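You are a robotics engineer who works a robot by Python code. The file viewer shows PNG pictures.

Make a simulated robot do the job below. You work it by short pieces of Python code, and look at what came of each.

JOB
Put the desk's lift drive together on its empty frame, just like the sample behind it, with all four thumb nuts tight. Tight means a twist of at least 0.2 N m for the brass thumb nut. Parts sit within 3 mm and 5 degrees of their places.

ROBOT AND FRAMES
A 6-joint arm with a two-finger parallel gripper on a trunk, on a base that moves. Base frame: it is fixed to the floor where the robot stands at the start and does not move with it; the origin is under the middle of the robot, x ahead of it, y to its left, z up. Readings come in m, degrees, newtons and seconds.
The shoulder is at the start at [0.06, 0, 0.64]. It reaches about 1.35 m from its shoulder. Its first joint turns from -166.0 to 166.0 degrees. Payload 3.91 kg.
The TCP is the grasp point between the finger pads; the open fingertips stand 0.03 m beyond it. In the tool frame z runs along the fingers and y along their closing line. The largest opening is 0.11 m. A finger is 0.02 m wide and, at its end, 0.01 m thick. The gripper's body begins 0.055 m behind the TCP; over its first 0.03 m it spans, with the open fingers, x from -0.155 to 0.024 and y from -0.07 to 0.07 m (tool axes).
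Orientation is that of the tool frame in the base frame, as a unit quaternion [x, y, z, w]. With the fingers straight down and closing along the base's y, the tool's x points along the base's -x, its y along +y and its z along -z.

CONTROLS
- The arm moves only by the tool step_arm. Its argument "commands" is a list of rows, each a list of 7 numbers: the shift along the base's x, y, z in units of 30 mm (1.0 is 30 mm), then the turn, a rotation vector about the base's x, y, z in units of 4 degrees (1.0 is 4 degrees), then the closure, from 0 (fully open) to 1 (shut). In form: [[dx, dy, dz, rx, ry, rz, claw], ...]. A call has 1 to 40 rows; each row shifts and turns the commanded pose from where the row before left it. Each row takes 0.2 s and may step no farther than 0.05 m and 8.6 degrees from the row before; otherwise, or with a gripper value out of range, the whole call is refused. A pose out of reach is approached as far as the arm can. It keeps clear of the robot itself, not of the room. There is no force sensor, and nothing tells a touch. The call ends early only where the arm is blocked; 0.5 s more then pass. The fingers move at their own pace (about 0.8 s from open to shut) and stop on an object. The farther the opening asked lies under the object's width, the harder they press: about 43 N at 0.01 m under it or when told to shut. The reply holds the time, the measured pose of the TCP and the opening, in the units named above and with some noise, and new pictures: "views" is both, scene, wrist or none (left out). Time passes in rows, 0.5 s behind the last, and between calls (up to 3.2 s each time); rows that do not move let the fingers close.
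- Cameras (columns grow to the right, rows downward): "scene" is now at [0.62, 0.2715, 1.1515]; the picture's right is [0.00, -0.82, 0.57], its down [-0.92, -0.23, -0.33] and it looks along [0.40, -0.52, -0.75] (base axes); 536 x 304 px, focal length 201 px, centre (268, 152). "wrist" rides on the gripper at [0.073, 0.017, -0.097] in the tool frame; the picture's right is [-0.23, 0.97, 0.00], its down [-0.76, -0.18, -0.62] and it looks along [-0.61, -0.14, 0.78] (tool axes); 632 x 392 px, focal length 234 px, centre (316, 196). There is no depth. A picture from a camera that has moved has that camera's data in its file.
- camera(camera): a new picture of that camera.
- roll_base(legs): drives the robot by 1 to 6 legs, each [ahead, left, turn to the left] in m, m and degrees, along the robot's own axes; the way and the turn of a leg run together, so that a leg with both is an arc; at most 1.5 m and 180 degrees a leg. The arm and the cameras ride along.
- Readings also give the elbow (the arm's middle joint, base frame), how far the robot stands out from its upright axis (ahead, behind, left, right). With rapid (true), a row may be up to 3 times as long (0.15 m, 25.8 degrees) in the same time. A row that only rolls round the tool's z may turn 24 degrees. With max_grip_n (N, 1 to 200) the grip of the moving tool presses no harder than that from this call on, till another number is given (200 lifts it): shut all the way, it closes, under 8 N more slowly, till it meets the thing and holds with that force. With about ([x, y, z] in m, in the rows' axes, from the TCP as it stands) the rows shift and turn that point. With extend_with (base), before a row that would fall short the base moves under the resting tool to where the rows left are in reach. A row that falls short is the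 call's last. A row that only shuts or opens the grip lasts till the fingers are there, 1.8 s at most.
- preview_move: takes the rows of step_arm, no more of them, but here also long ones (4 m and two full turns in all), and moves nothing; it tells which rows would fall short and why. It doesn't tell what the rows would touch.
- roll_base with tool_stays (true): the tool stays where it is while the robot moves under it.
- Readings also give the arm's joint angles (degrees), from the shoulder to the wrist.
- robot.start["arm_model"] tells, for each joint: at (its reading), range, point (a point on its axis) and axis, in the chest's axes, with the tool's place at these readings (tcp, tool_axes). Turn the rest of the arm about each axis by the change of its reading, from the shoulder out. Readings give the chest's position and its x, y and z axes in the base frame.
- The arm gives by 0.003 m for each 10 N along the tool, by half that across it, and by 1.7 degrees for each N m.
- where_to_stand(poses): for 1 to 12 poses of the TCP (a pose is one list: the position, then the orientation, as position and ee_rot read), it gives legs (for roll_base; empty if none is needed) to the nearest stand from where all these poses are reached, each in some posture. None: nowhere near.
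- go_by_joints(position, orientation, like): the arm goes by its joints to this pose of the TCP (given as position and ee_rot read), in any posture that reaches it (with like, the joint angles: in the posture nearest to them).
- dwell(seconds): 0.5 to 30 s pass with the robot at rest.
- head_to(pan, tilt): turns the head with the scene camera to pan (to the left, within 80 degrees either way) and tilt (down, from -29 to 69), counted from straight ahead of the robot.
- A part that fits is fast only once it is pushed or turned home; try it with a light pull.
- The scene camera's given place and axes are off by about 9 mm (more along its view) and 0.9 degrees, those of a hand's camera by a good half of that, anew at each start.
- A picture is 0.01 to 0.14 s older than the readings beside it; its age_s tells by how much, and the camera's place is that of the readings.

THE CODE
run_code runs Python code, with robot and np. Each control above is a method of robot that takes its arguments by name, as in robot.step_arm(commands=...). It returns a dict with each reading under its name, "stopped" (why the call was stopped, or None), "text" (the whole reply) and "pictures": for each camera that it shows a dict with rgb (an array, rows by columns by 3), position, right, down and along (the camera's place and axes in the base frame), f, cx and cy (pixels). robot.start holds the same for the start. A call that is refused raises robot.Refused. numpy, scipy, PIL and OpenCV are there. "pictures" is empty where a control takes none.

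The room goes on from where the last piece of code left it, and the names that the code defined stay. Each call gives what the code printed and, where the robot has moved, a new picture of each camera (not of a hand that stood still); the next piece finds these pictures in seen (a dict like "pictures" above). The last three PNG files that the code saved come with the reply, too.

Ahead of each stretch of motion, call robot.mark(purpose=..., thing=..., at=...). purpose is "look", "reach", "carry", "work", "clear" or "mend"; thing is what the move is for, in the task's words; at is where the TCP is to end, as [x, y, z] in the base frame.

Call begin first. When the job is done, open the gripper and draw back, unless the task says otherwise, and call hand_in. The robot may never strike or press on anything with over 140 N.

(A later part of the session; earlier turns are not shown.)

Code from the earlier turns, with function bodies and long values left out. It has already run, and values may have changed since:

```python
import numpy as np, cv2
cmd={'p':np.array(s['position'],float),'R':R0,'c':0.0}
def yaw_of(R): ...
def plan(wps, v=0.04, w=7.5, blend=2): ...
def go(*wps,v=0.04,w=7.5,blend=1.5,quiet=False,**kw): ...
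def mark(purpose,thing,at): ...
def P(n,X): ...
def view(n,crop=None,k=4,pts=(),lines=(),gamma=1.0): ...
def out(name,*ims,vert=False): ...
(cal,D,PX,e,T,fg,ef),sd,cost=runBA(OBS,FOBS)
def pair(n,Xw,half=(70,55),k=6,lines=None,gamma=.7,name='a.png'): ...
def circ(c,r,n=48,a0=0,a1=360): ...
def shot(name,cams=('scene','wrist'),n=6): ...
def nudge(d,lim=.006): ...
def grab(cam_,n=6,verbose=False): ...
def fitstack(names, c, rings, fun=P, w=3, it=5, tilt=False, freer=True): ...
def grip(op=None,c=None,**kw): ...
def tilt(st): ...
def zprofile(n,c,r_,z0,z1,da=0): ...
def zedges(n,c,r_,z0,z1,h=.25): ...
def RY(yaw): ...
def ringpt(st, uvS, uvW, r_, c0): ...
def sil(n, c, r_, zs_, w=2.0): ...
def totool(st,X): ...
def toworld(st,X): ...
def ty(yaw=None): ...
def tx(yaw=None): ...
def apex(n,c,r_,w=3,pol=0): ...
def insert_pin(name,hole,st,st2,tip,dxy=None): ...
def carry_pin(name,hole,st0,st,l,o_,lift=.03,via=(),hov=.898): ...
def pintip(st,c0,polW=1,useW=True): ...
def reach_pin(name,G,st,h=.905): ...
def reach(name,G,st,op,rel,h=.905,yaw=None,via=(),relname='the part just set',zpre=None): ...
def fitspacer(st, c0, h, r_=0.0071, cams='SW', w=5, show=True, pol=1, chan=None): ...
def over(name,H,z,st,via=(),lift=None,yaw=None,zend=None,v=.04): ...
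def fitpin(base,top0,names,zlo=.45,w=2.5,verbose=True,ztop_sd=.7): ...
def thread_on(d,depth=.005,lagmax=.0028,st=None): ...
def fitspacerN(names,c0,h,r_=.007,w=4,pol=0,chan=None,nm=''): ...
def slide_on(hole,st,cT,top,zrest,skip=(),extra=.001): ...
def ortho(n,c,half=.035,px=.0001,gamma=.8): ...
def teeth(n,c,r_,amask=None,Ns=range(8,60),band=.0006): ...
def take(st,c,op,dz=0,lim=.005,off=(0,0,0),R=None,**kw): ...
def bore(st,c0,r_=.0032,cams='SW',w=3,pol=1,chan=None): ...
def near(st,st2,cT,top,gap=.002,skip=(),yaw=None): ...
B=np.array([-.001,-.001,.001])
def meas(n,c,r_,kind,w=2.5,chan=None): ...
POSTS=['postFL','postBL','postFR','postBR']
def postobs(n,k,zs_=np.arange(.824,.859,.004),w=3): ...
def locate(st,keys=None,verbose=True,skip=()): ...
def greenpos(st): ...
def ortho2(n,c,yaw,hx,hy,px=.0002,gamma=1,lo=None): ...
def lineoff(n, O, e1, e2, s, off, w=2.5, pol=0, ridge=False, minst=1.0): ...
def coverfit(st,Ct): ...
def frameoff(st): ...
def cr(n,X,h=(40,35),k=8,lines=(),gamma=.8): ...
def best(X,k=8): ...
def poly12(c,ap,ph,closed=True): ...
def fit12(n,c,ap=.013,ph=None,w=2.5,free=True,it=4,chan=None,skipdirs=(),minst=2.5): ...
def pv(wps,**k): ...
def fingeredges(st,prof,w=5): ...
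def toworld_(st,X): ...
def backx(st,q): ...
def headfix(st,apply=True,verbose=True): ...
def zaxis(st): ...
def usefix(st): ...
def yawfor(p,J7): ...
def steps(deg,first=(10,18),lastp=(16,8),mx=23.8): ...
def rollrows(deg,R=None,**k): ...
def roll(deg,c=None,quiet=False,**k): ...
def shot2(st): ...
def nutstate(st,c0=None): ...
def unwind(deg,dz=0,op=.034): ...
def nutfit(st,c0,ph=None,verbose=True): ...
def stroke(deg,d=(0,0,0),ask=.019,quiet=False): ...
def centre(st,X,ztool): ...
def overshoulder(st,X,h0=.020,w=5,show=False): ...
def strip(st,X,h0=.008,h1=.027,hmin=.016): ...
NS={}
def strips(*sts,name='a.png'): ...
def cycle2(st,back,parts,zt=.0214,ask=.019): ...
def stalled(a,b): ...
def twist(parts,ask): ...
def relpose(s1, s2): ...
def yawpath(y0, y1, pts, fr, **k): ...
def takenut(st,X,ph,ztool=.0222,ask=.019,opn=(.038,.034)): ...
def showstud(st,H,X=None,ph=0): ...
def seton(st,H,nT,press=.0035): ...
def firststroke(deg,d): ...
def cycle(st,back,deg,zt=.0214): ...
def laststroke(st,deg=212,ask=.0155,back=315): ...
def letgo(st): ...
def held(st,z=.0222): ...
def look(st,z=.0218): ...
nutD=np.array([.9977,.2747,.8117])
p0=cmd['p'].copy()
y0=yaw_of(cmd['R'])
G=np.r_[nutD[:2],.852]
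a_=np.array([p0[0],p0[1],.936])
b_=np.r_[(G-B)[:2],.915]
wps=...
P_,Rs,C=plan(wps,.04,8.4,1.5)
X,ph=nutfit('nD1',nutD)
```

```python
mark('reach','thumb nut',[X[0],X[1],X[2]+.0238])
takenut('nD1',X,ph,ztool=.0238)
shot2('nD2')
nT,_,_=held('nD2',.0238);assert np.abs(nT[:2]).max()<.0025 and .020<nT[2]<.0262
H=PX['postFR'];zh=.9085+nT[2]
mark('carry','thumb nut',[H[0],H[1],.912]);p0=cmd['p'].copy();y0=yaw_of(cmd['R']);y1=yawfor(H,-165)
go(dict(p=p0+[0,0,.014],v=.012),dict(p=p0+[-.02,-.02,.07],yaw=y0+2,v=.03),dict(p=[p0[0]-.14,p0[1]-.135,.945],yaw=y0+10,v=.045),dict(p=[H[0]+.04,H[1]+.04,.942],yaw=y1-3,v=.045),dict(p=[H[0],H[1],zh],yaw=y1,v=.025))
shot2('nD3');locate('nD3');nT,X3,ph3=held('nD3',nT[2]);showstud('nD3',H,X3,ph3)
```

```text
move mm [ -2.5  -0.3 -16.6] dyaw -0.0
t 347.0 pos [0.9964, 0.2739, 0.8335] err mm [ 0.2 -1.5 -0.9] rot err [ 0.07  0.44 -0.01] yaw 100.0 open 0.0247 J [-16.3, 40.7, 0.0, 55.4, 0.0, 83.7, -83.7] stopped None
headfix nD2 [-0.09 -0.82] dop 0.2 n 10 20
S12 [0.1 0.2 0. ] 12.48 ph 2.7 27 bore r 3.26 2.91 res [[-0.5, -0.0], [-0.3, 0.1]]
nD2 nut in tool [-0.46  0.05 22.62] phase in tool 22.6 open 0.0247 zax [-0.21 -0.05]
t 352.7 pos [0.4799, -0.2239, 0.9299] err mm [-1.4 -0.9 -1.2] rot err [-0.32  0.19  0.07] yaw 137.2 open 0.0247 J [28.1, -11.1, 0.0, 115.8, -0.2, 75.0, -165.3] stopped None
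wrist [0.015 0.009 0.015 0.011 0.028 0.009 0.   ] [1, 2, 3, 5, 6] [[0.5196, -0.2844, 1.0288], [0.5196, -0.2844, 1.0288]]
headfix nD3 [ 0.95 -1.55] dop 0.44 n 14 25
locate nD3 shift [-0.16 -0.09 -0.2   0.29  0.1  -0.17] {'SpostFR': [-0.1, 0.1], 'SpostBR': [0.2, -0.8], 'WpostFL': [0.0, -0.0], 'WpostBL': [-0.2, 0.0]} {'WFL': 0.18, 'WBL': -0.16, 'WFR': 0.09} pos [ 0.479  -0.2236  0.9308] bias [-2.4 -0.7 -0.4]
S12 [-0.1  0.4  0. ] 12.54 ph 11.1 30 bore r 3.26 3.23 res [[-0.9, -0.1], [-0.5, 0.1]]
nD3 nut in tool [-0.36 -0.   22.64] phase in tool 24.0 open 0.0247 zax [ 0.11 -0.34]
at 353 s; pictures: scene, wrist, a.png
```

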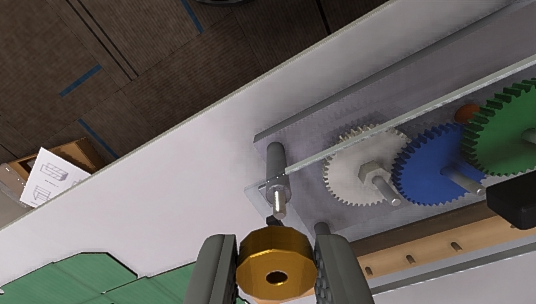

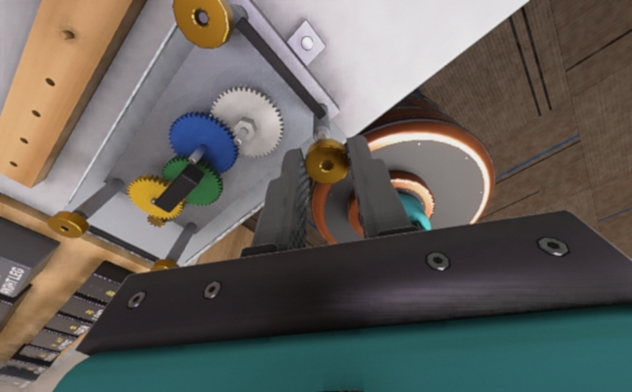

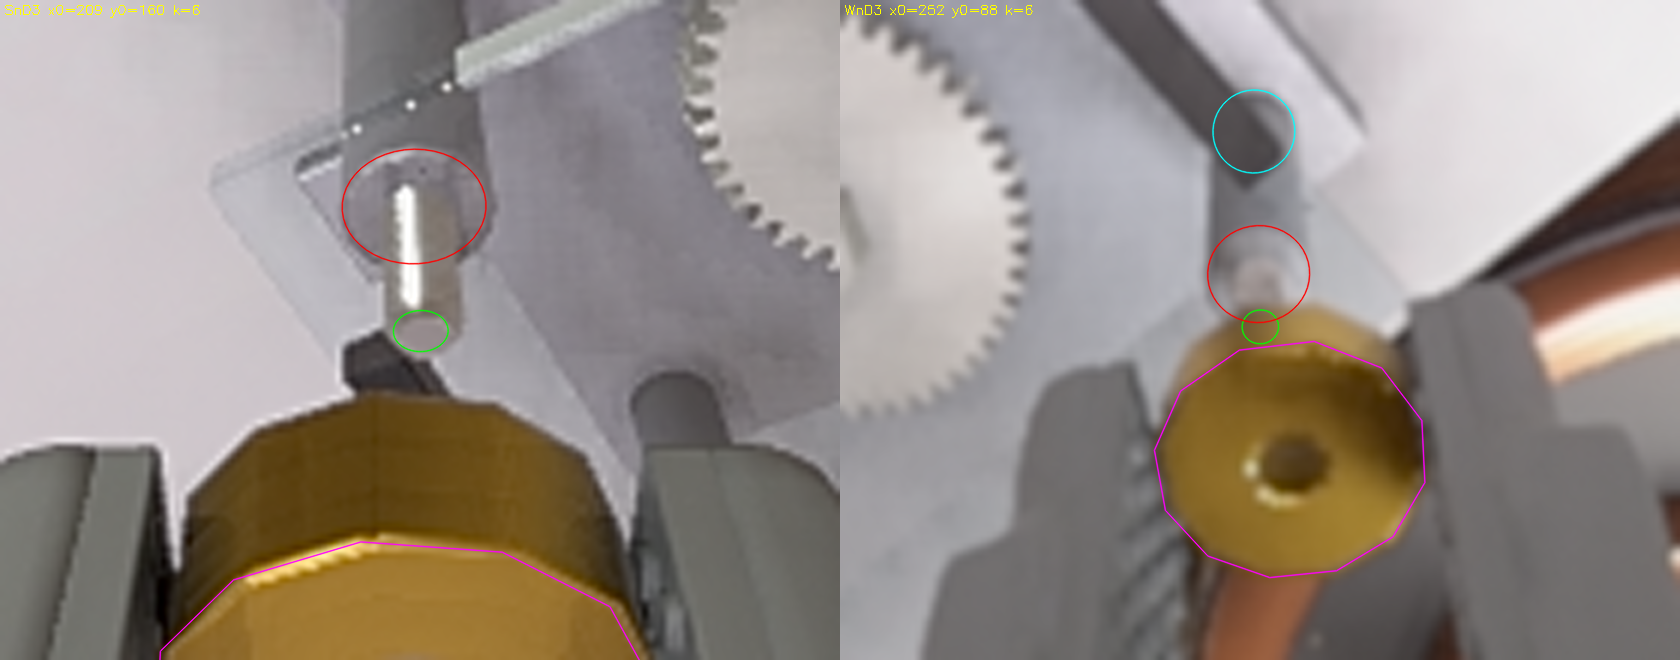

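```python
seton('nD3',H,nT,press=.003)
a=look('D0',nT[2]);locate('D0');print(toworld('D0',a['tool']),cmd['p']);strips('D0')
```

```text
move [  2.6   0.6 -20.2]
t 354.3 pos [0.4819, -0.2225, 0.9098] err mm [-2.  -0.1  1.9] rot err [-0.39  0.34  0.07] yaw 137.2 open 0.0242 J [27.7, -10.4, 0.0, 117.3, -0.5, 72.8, -164.8] stopped None
wrist [0.018 0.008 0.01  0.034 0.065 0.02  0.   ] [1, 2, 3, 5, 6] [[0.5224, -0.2824, 1.0079], [0.5224, -0.2824, 1.0079]]
D0 top [ 0.481  -0.2222  0.8878] tool [-0.7  0.2 22.7] h 20.60 phase 9.9 in tool 22.7 yawlag 0.08 J7 -164.8 open 0.0242 zax [-0.06 -0.49]
locate D0 shift [ 0.19 -0.61  0.06 -0.25 -0.32 -0.86] {'SpostFR': [0.2, 0.0], 'WpostFL': [0.2, -0.1], 'WpostBL': [-0.2, -0.2], 'WpostBR': [-0.3, 0.3]} {'SFR': -0.1, 'WFL': 0.14, 'WBL': -0.23, 'WFR': 0.29} pos [ 0.4818 -0.2229  0.9106] bias [-2.1 -0.5  2.7]
[ 0.4812 -0.2228  0.8879] [ 0.4839 -0.2224  0.9079]
at 354 s; pictures: scene, wrist, a.png
```

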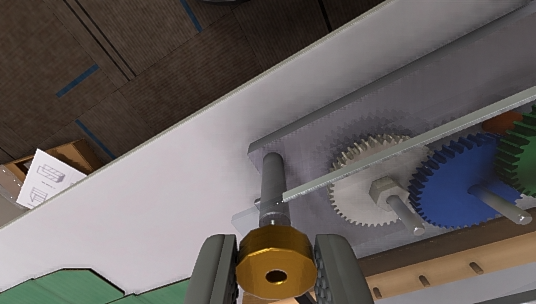

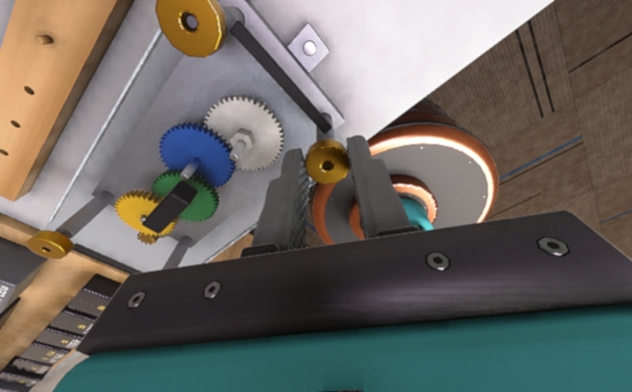

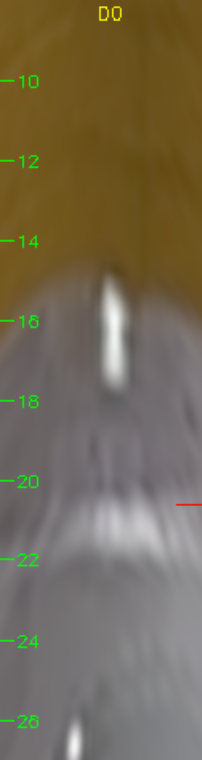

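```python
mark('work','thumb nut',[H[0],H[1],.9065])
firststroke(328,[-.002,-.0004,0])
b=look('D1c',nT[2]);print('sank',(a['h']-b['h'])*1e3);strips('D0','D1c')
```

```text
t 358.3 pos [0.4814, -0.2232, 0.9073] err mm [-0.5 -0.4 -0.6] rot err [-0.18 -0.04  0.33] yaw 169.4 open 0.0234 J [27.9, -10.6, 0.0, 117.7, -0.1, 72.4, 162.6] stopped None
wrist [0.008 0.086 0.015 0.012 0.007 0.007 0.   ] [4, 5, 6] [[0.5486, -0.2523, 1.0066], [0.5486, -0.2523, 1.0066]]
D1c top [ 0.4814 -0.2231  0.8868] tool [ 0.2  0.2 21.8] h 20.16 phase 26.0 in tool 6.6 yawlag 0.30 J7 162.6 open 0.0234 zax [ 0.35 -0.28]
sank 0.4400000000000029
at 358 s; pictures: scene, wrist, a.png
```

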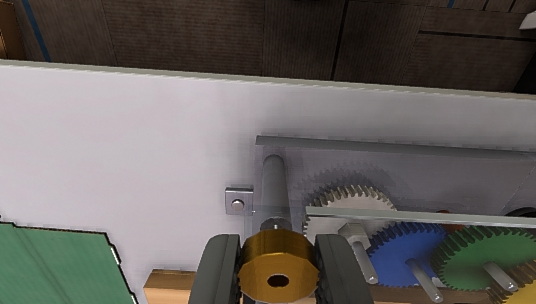

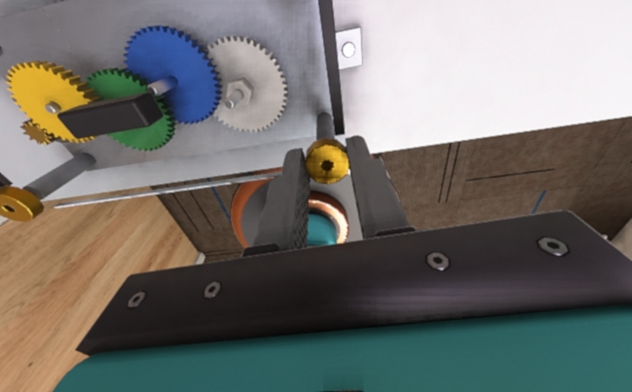

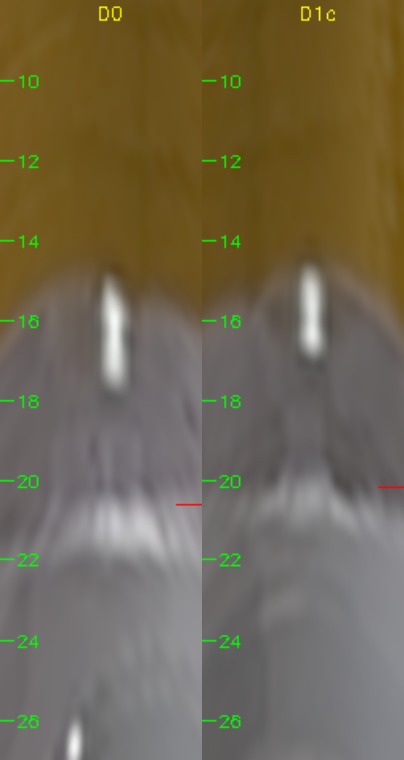

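```python
for k in (2,3,4):
    if cycle('D%d'%k,315,315): print('stalled');break
strips(*[s for s in NS if s[0]=='D'])
```

```text
t 362.2 pos [0.4818, -0.2229, 0.9068] err mm [-0.1 -0.1 -1.1] rot err [ 0.02 -0.08  0.19] yaw 124.3 open 0.0342 J [27.9, -10.6, 0.0, 117.7, 0.1, 72.4, -152.2] stopped None
wrist [0.007 0.008 0.025 0.023 0.137 0.028 0.   ] [1, 2, 3, 5, 6] [[0.5068, -0.2914, 1.0039], [0.5068, -0.2914, 1.0039]]
D2o top [ 0.4813 -0.2232  0.8865] tool [ 0.6  0.6 20.8] h 20.08 phase 27.4 in tool 23.1 yawlag 0.18 J7 -152.2 open 0.0342 zax [ 0.33 -0.13]
  shift [-0.1 -0.5  0. ]
wrist [0.015 0.026 0.021 0.019 0.029 0.015 0.   ] [1, 2, 3, 5, 6] [[0.5489, -0.252, 1.0059], [0.5489, -0.252, 1.0059]]
D2c top [ 0.4814 -0.223   0.8862] tool [-0.3  0.3 21.8] h 19.40 phase 11.9 in tool 22.9 yawlag -0.08 J7 163.1 open 0.0235 zax [ 0.21 -0.33]
  slip -0.2 sank 0.68
t 370.7 pos [0.4819, -0.2233, 0.907] err mm [ 0.1 -0.  -0.9] rot err [ 0.17 -0.03  0.35] yaw 124.5 open 0.0344 J [28.1, -10.5, 0.0, 117.6, 0.3, 72.6, -152.6] stopped None
wrist [0.032 0.012 0.016 0.09  0.013 0.02  0.   ] [1, 2, 4, 5, 6] [[0.5076, -0.2922, 1.0051], [0.5076, -0.2922, 1.0051]]
D3o top [ 0.4816 -0.2231  0.8859] tool [ 0.3  0.4 22.1] h 19.32 phase 9.4 in tool 5.0 yawlag 0.34 J7 -152.6 open 0.0344 zax [0.29 0.11]
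  shift [-0.  -0.  -0.7]
D3c top [ 0.4814 -0.2231  0.8854] tool [ 0.1  0.1 20.9] h 18.52 phase 26.7 in tool 7.4 yawlag 0.17 J7 163.0 open 0.0236 zax [ 0.26 -0.38]
  slip 2.4 sank 0.80
t 379.1 pos [0.4827, -0.2221, 0.9065] err mm [ 0.9  1.2 -0.7] rot err [-0.13  0.13  0.35] yaw 124.5 open 0.0345 J [27.9, -10.5, 0.0, 117.8, -0.1, 72.3, -152.3] stopped None
D4o top [ 0.4819 -0.2233  0.8853] tool [ 0.8  0.3 21.7] h 18.48 phase 25.7 in tool 21.2 yawlag 0.30 J7 -152.3 open 0.0345 zax [ 0.19 -0.24]
  shift [ 0.1 -0.5 -0.3]
wrist [0.007 0.01  0.01  0.017 0.007 0.008 0.   ] [1, 2, 4, 5, 6] [[0.5498, -0.2518, 1.0038], [0.5498, -0.2518, 1.0038]]
D4c top [ 0.4821 -0.2227  0.8847] tool [ 0.1  0.3 21.6] h 17.68 phase 12.8 in tool 23.7 yawlag -0.05 J7 163.0 open 0.0233 zax [ 0.22 -0.37]
  slip 2.5 sank 0.80
at 384 s; pictures: scene, wrist, a.png
```

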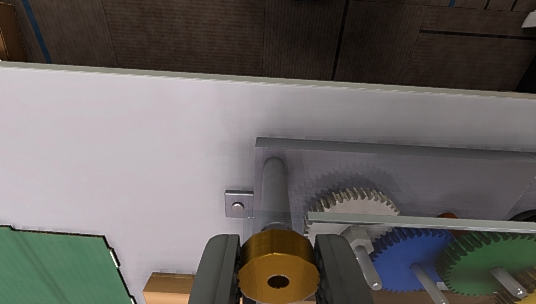

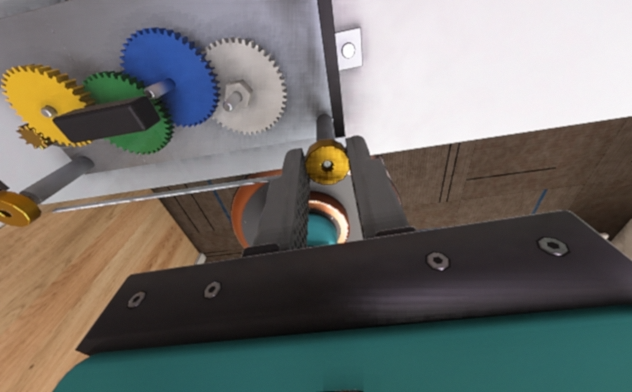

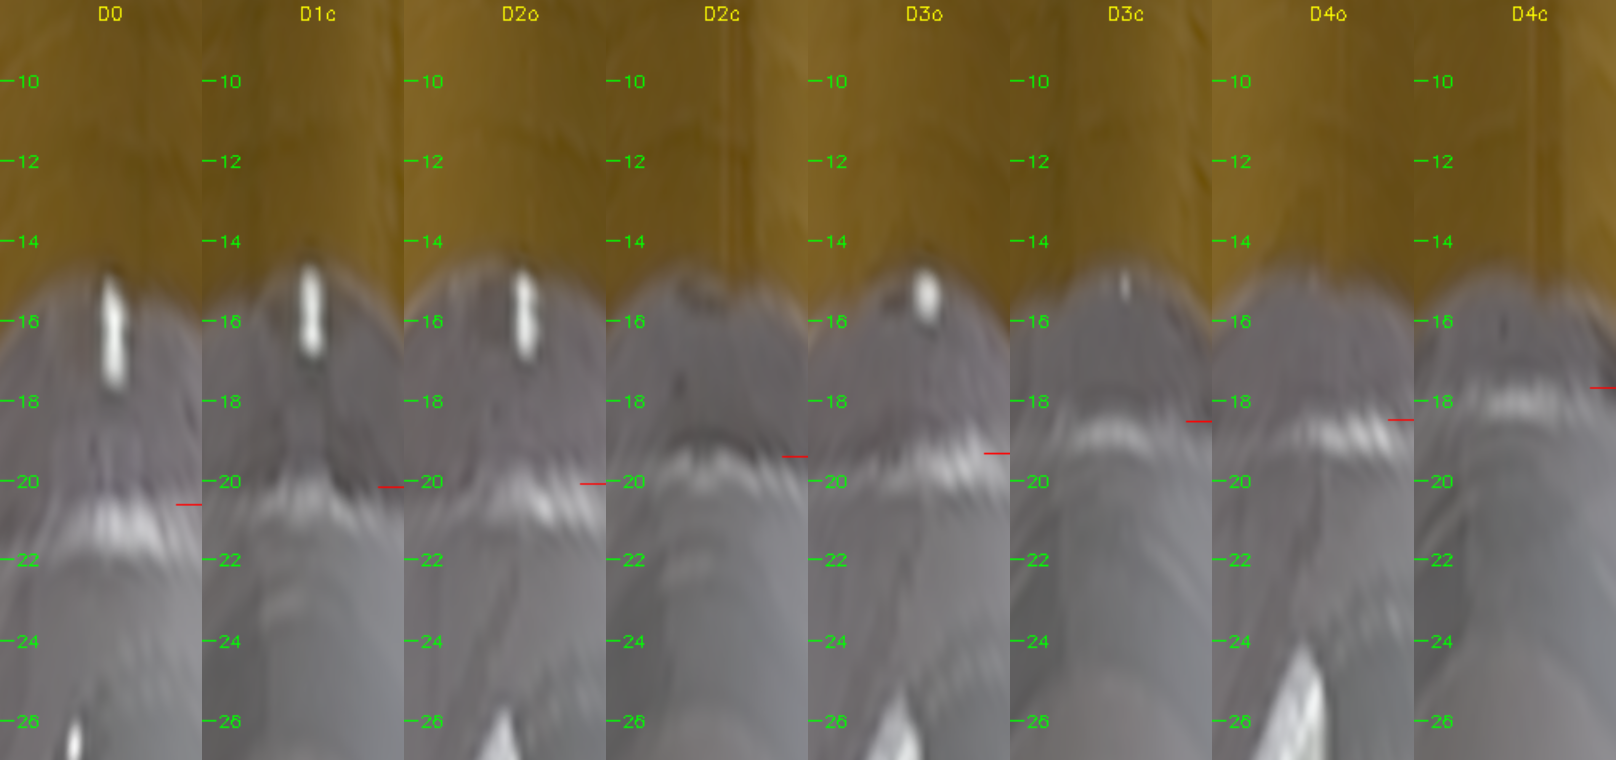

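```python
a,b=laststroke('D5',213,back=270)
out('b.png',*[view('S'+s,(215,200,335,304),4,gamma=.7) for s in list(NS)[-3:]]);strips(*list(NS)[-3:])
```

```text
t 387.2 pos [0.4812, -0.2252, 0.9055] err mm [-0.8 -1.4 -1.4] rot err [ 0.05 -0.04  0.17] yaw 79.3 open 0.0344 J [28.1, -10.5, 0.0, 117.8, 0.1, 72.2, -107.5] stopped None
wrist [0.013 0.077 0.021 0.013 0.011 0.006 0.   ] [3, 4, 5, 6] [[0.4492, -0.2915, 1.0035], [0.4492, -0.2915, 1.0035]]
D5o top [ 0.481  -0.2234  0.8841] tool [-1.   0.4 22.3] h 17.96 phase 11.7 in tool 22.5 yawlag 0.15 J7 -107.5 open 0.0344 zax [ 0.33 -0.09]
  shift [-0.1  0.6 -0.3]
wrist [0.015 0.08  0.009 0.009 0.009 0.009 0.   ] [2, 3, 4, 5, 6] [[0.544, -0.1805, 1.0027], [0.544, -0.1805, 1.0027]]
D5c top [ 0.4817 -0.2224  0.8836] tool [-0.4  0.  22.3] h 17.16 phase 9.2 in tool 22.3 yawlag 0.84 J7 104.9 open 0.0235 zax [0.51 0.2 ]
  slip -0.2
at 391 s; pictures: scene, wrist, b.png, a.png
```

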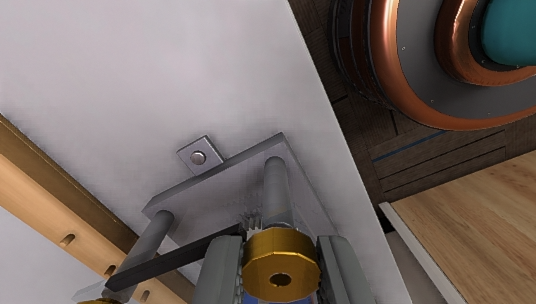

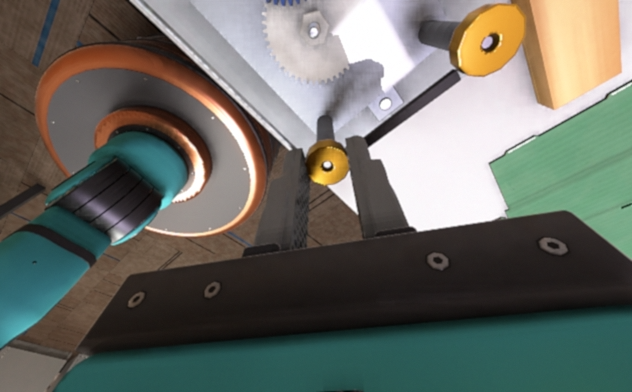

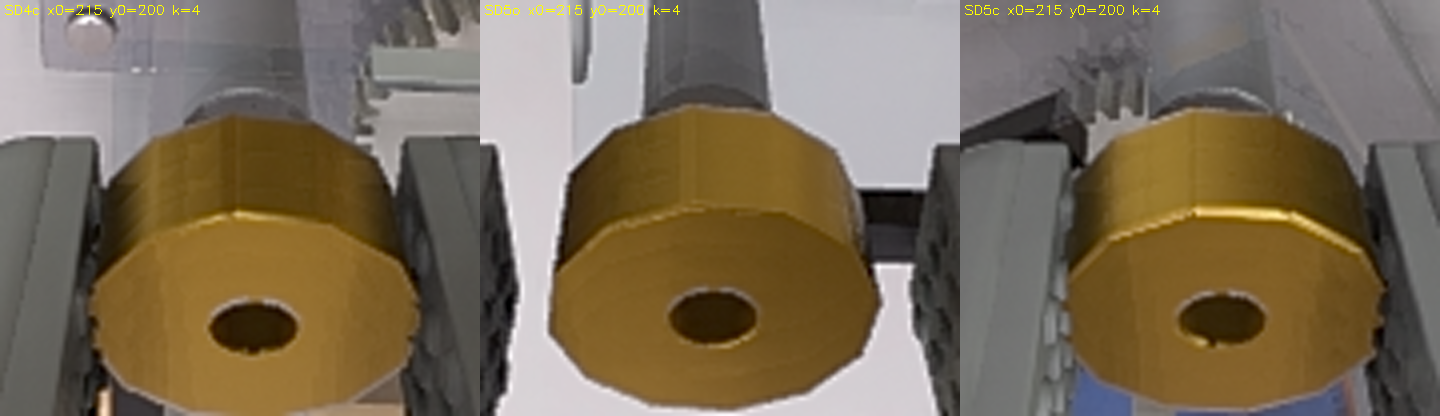

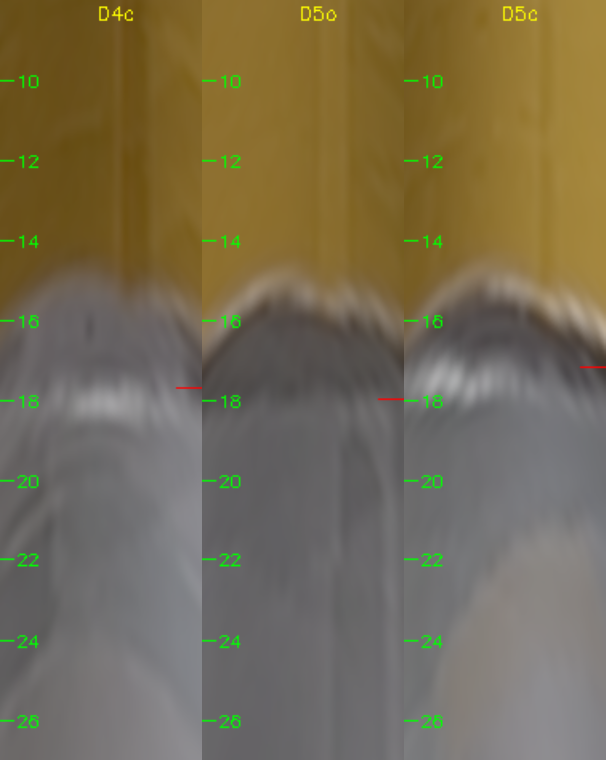

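```python
letgo('D5')
```

```text
D5r top [ 0.4815 -0.2223  0.8834] tool [ 0.4  0.1 23.3] h 17.04 phase 6.5 in tool 20.2 yawlag 0.18 J7 105.4 open 0.0343 zax [0.47 0.2 ]
n 141 shift mm [-0.67 -0.67  1.06] rot deg [ 0.034  0.023 -0.606] med res 0.23
torque ~ 0.36
at 392 s; pictures: scene, wrist
```

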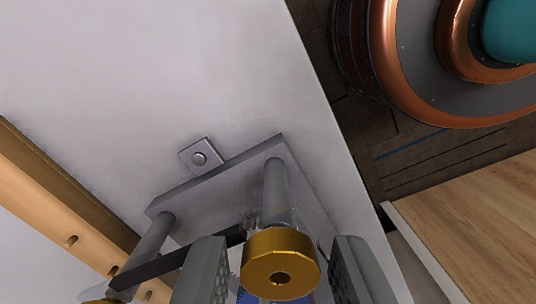

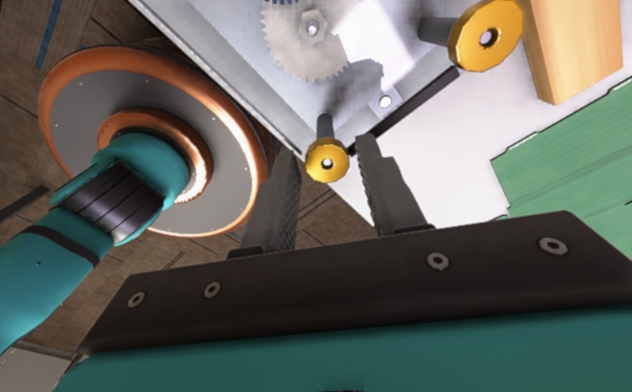

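```python
p0=cmd['p'].copy();E=np.array([.555,-.135,1.05])
mark('clear','thumb nut',E)
go(dict(p=p0+[0,0,.035],op=.05,v=.02),dict(p=E,op=.11,v=.035))
shot('F1');headfix('F1')
out('a.png',view('SF1',k=2.6,gamma=.8));out('b.png',view('WF1',k=2.2,gamma=.9))
```

```text
t 393.6 pos [0.5536, -0.1338, 1.0512] err mm [-1.4  1.2  1.2] rot err [ 0.11 -0.08  0.04] yaw -133.8 open 0.1099 J [15.2, -8.5, 0.0, 100.7, 0.1, 87.2, 118.7] stopped None
headfix F1 [ 5.46 -0.48] dop -0.16 n 20 26
at 394 s; pictures: scene, wrist, a.png, b.png
```

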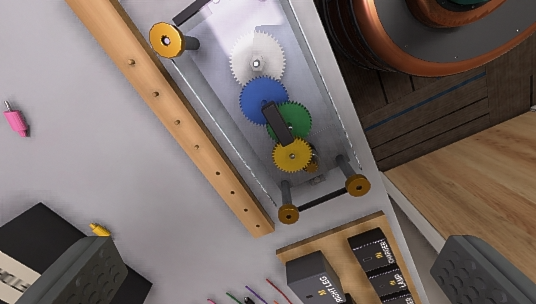

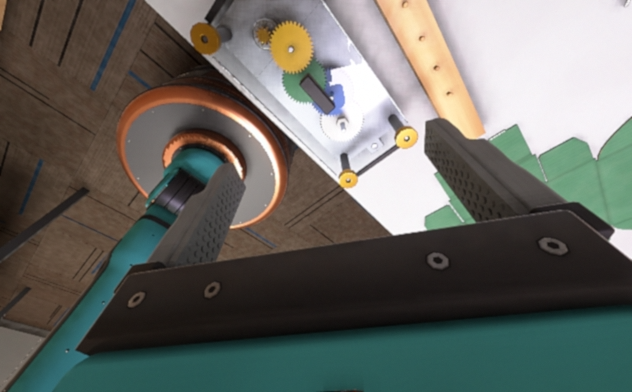

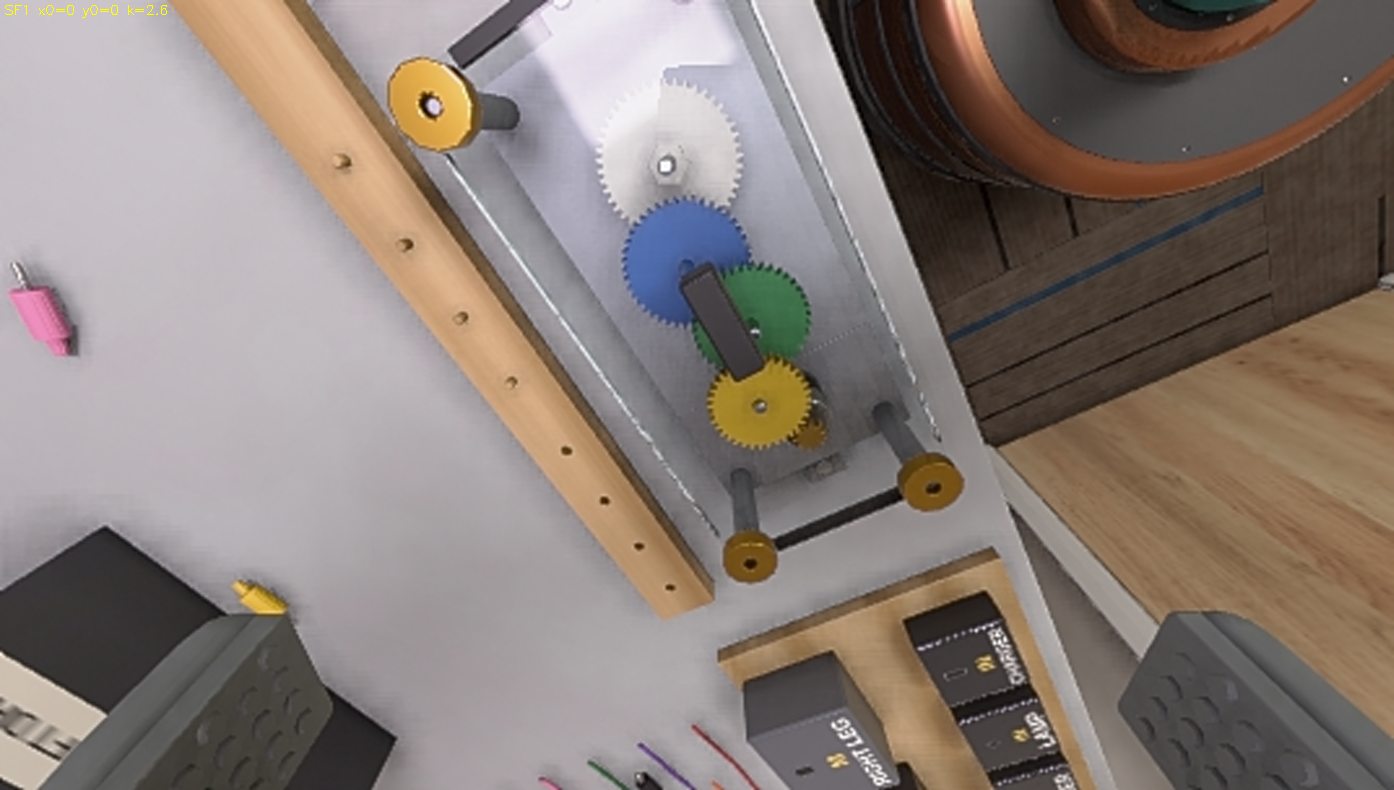

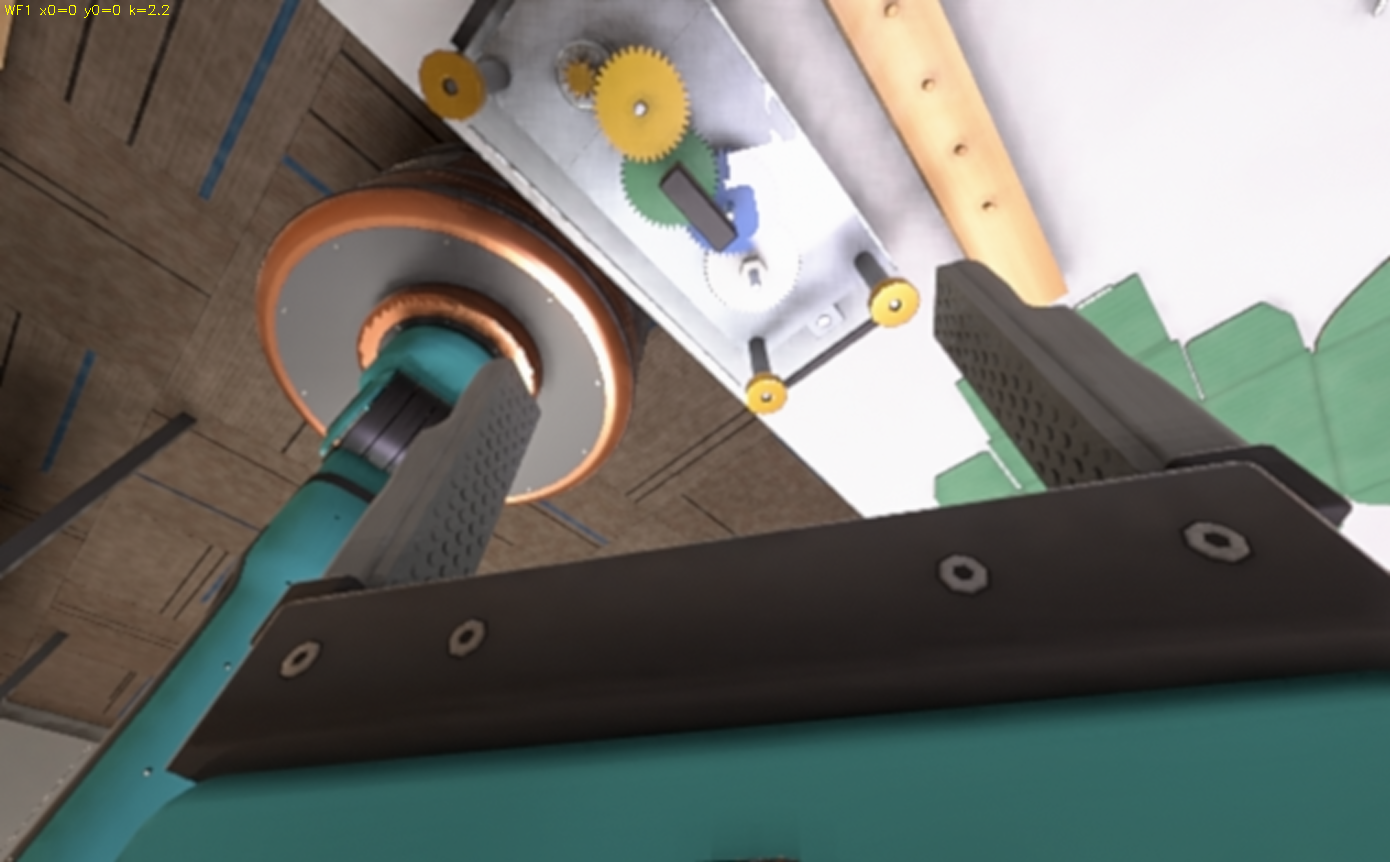

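```python
L=[circ(np.r_[PX[k][:2],.8838],.013) for k in POSTS]
for k,z in (('h1b',.8625),('h2b',.8625),('h3b',.8625),('h4b',.8625)): L.append(circ(np.r_[PX[k][:2],z],.0025))
out('a.png',view('SF1',(140,0,390,240),3.6,lines=[P('SF1',l) for l in L],gamma=.8),view('WF1',(180,0,430,200),3.6,lines=[P('WF1',l) for l in L]))
out('b.png',view('SnC3',(0,120,320,304),4.2,gamma=.8),view('SA5c1',(330,60,536,304),3.2,gamma=.8),vert=True)
out('c.png',np.rot90(view('S3',(220,0,420,304),4,gamma=.8)).copy())
```

```text
at 394 s; pictures: a.png, b.png, c.png
```

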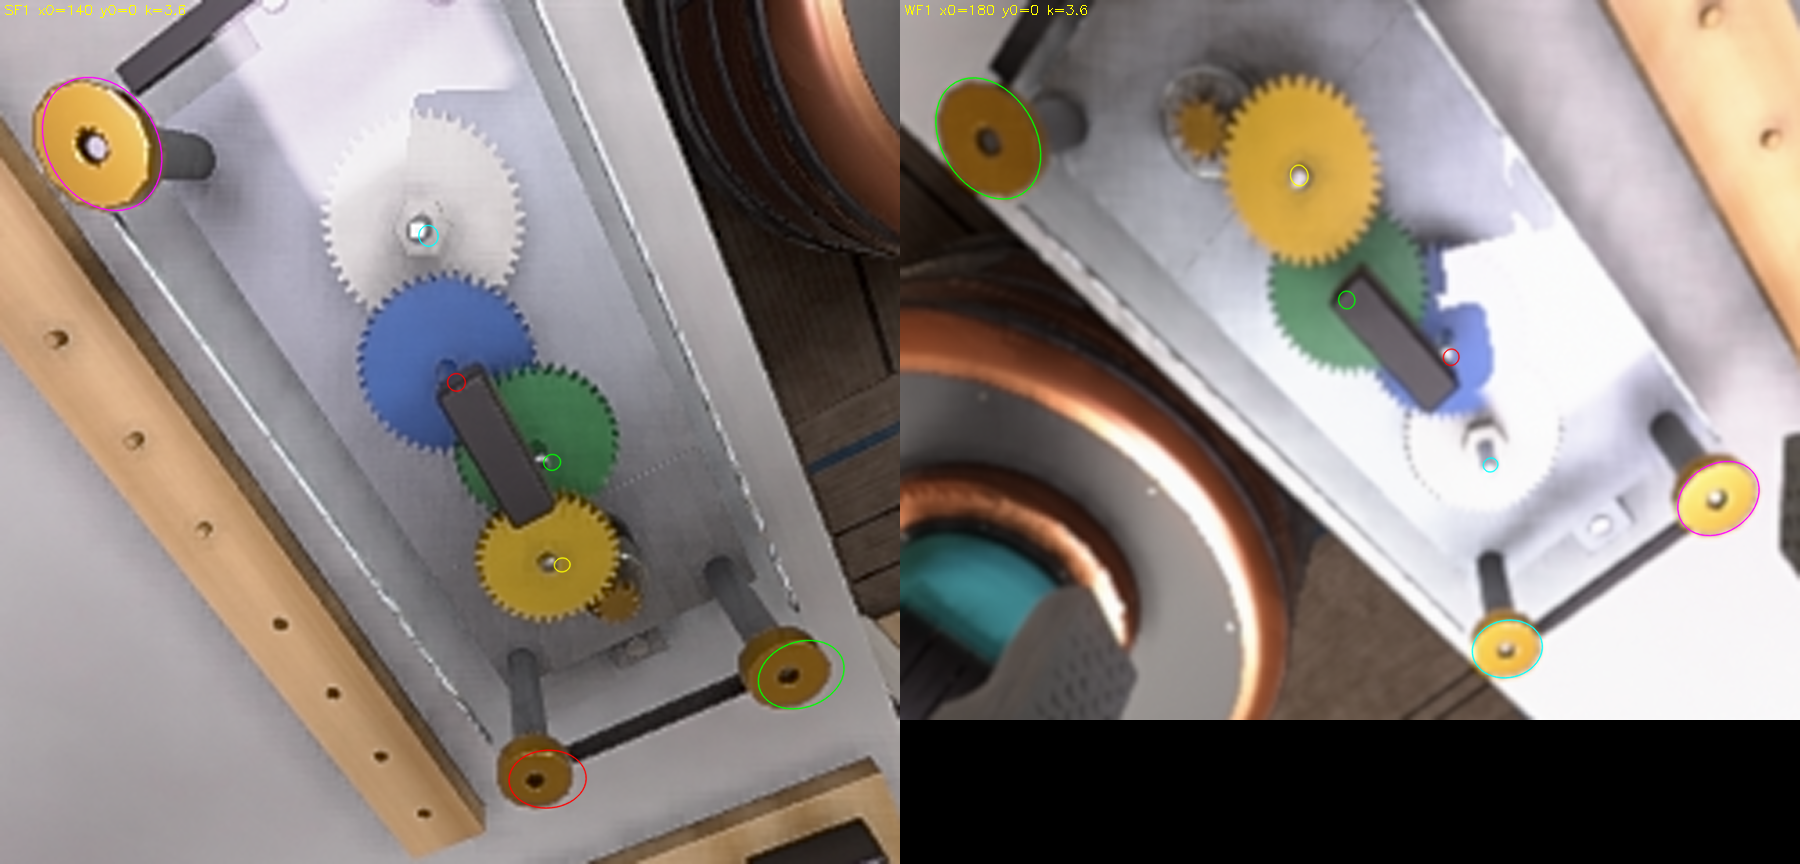

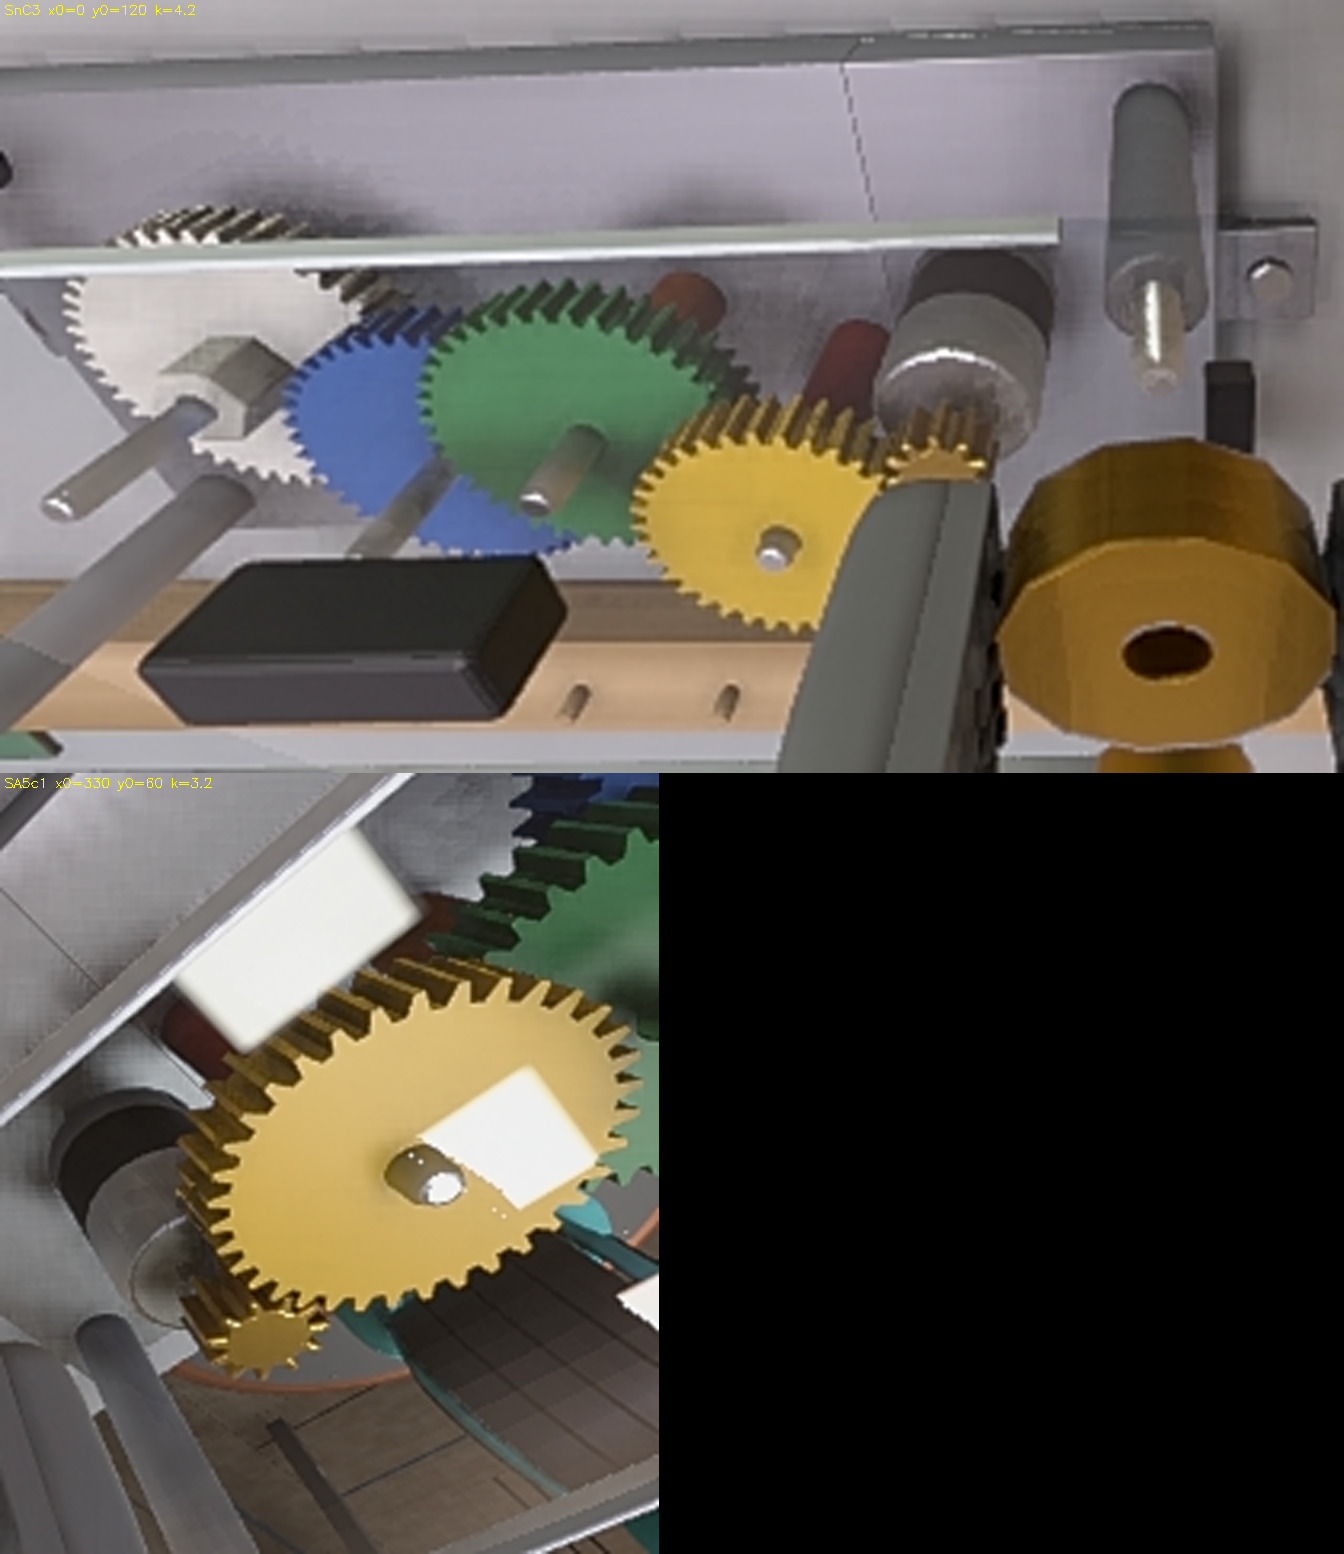

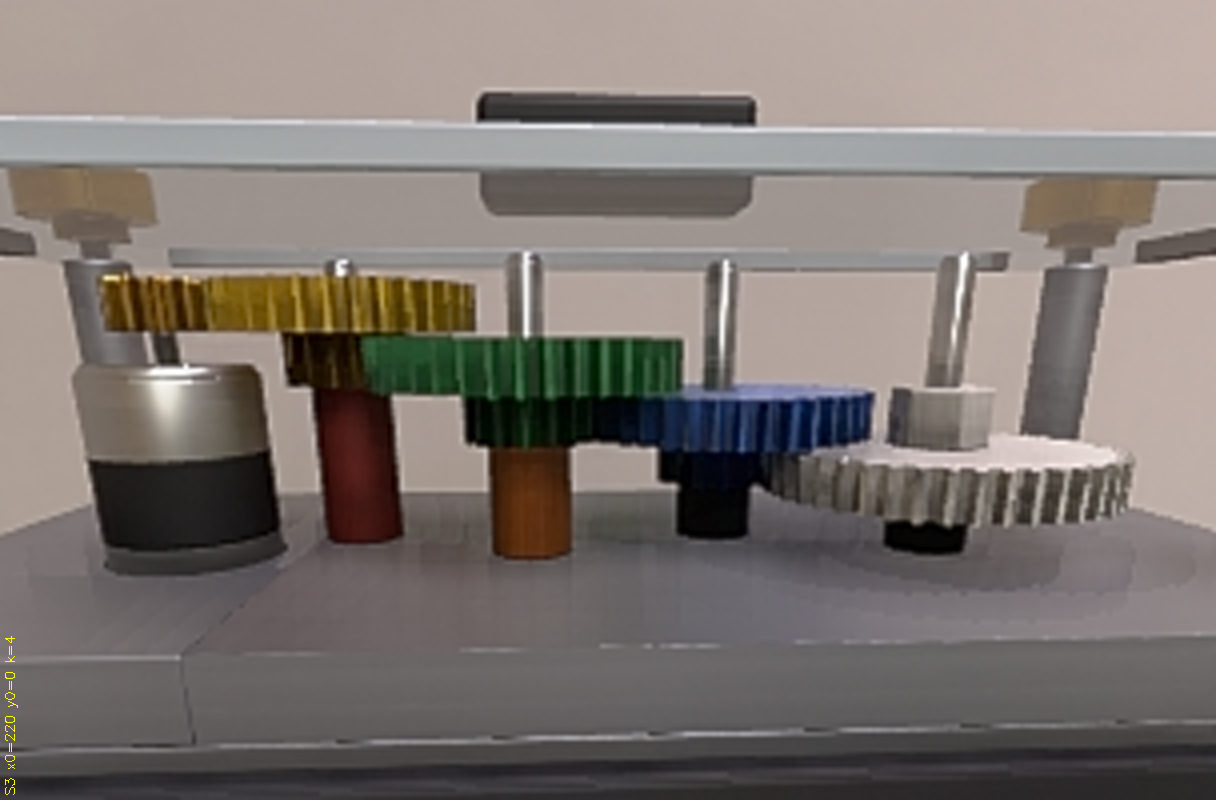

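Request:
hand_in()

```text
Handed in.
```

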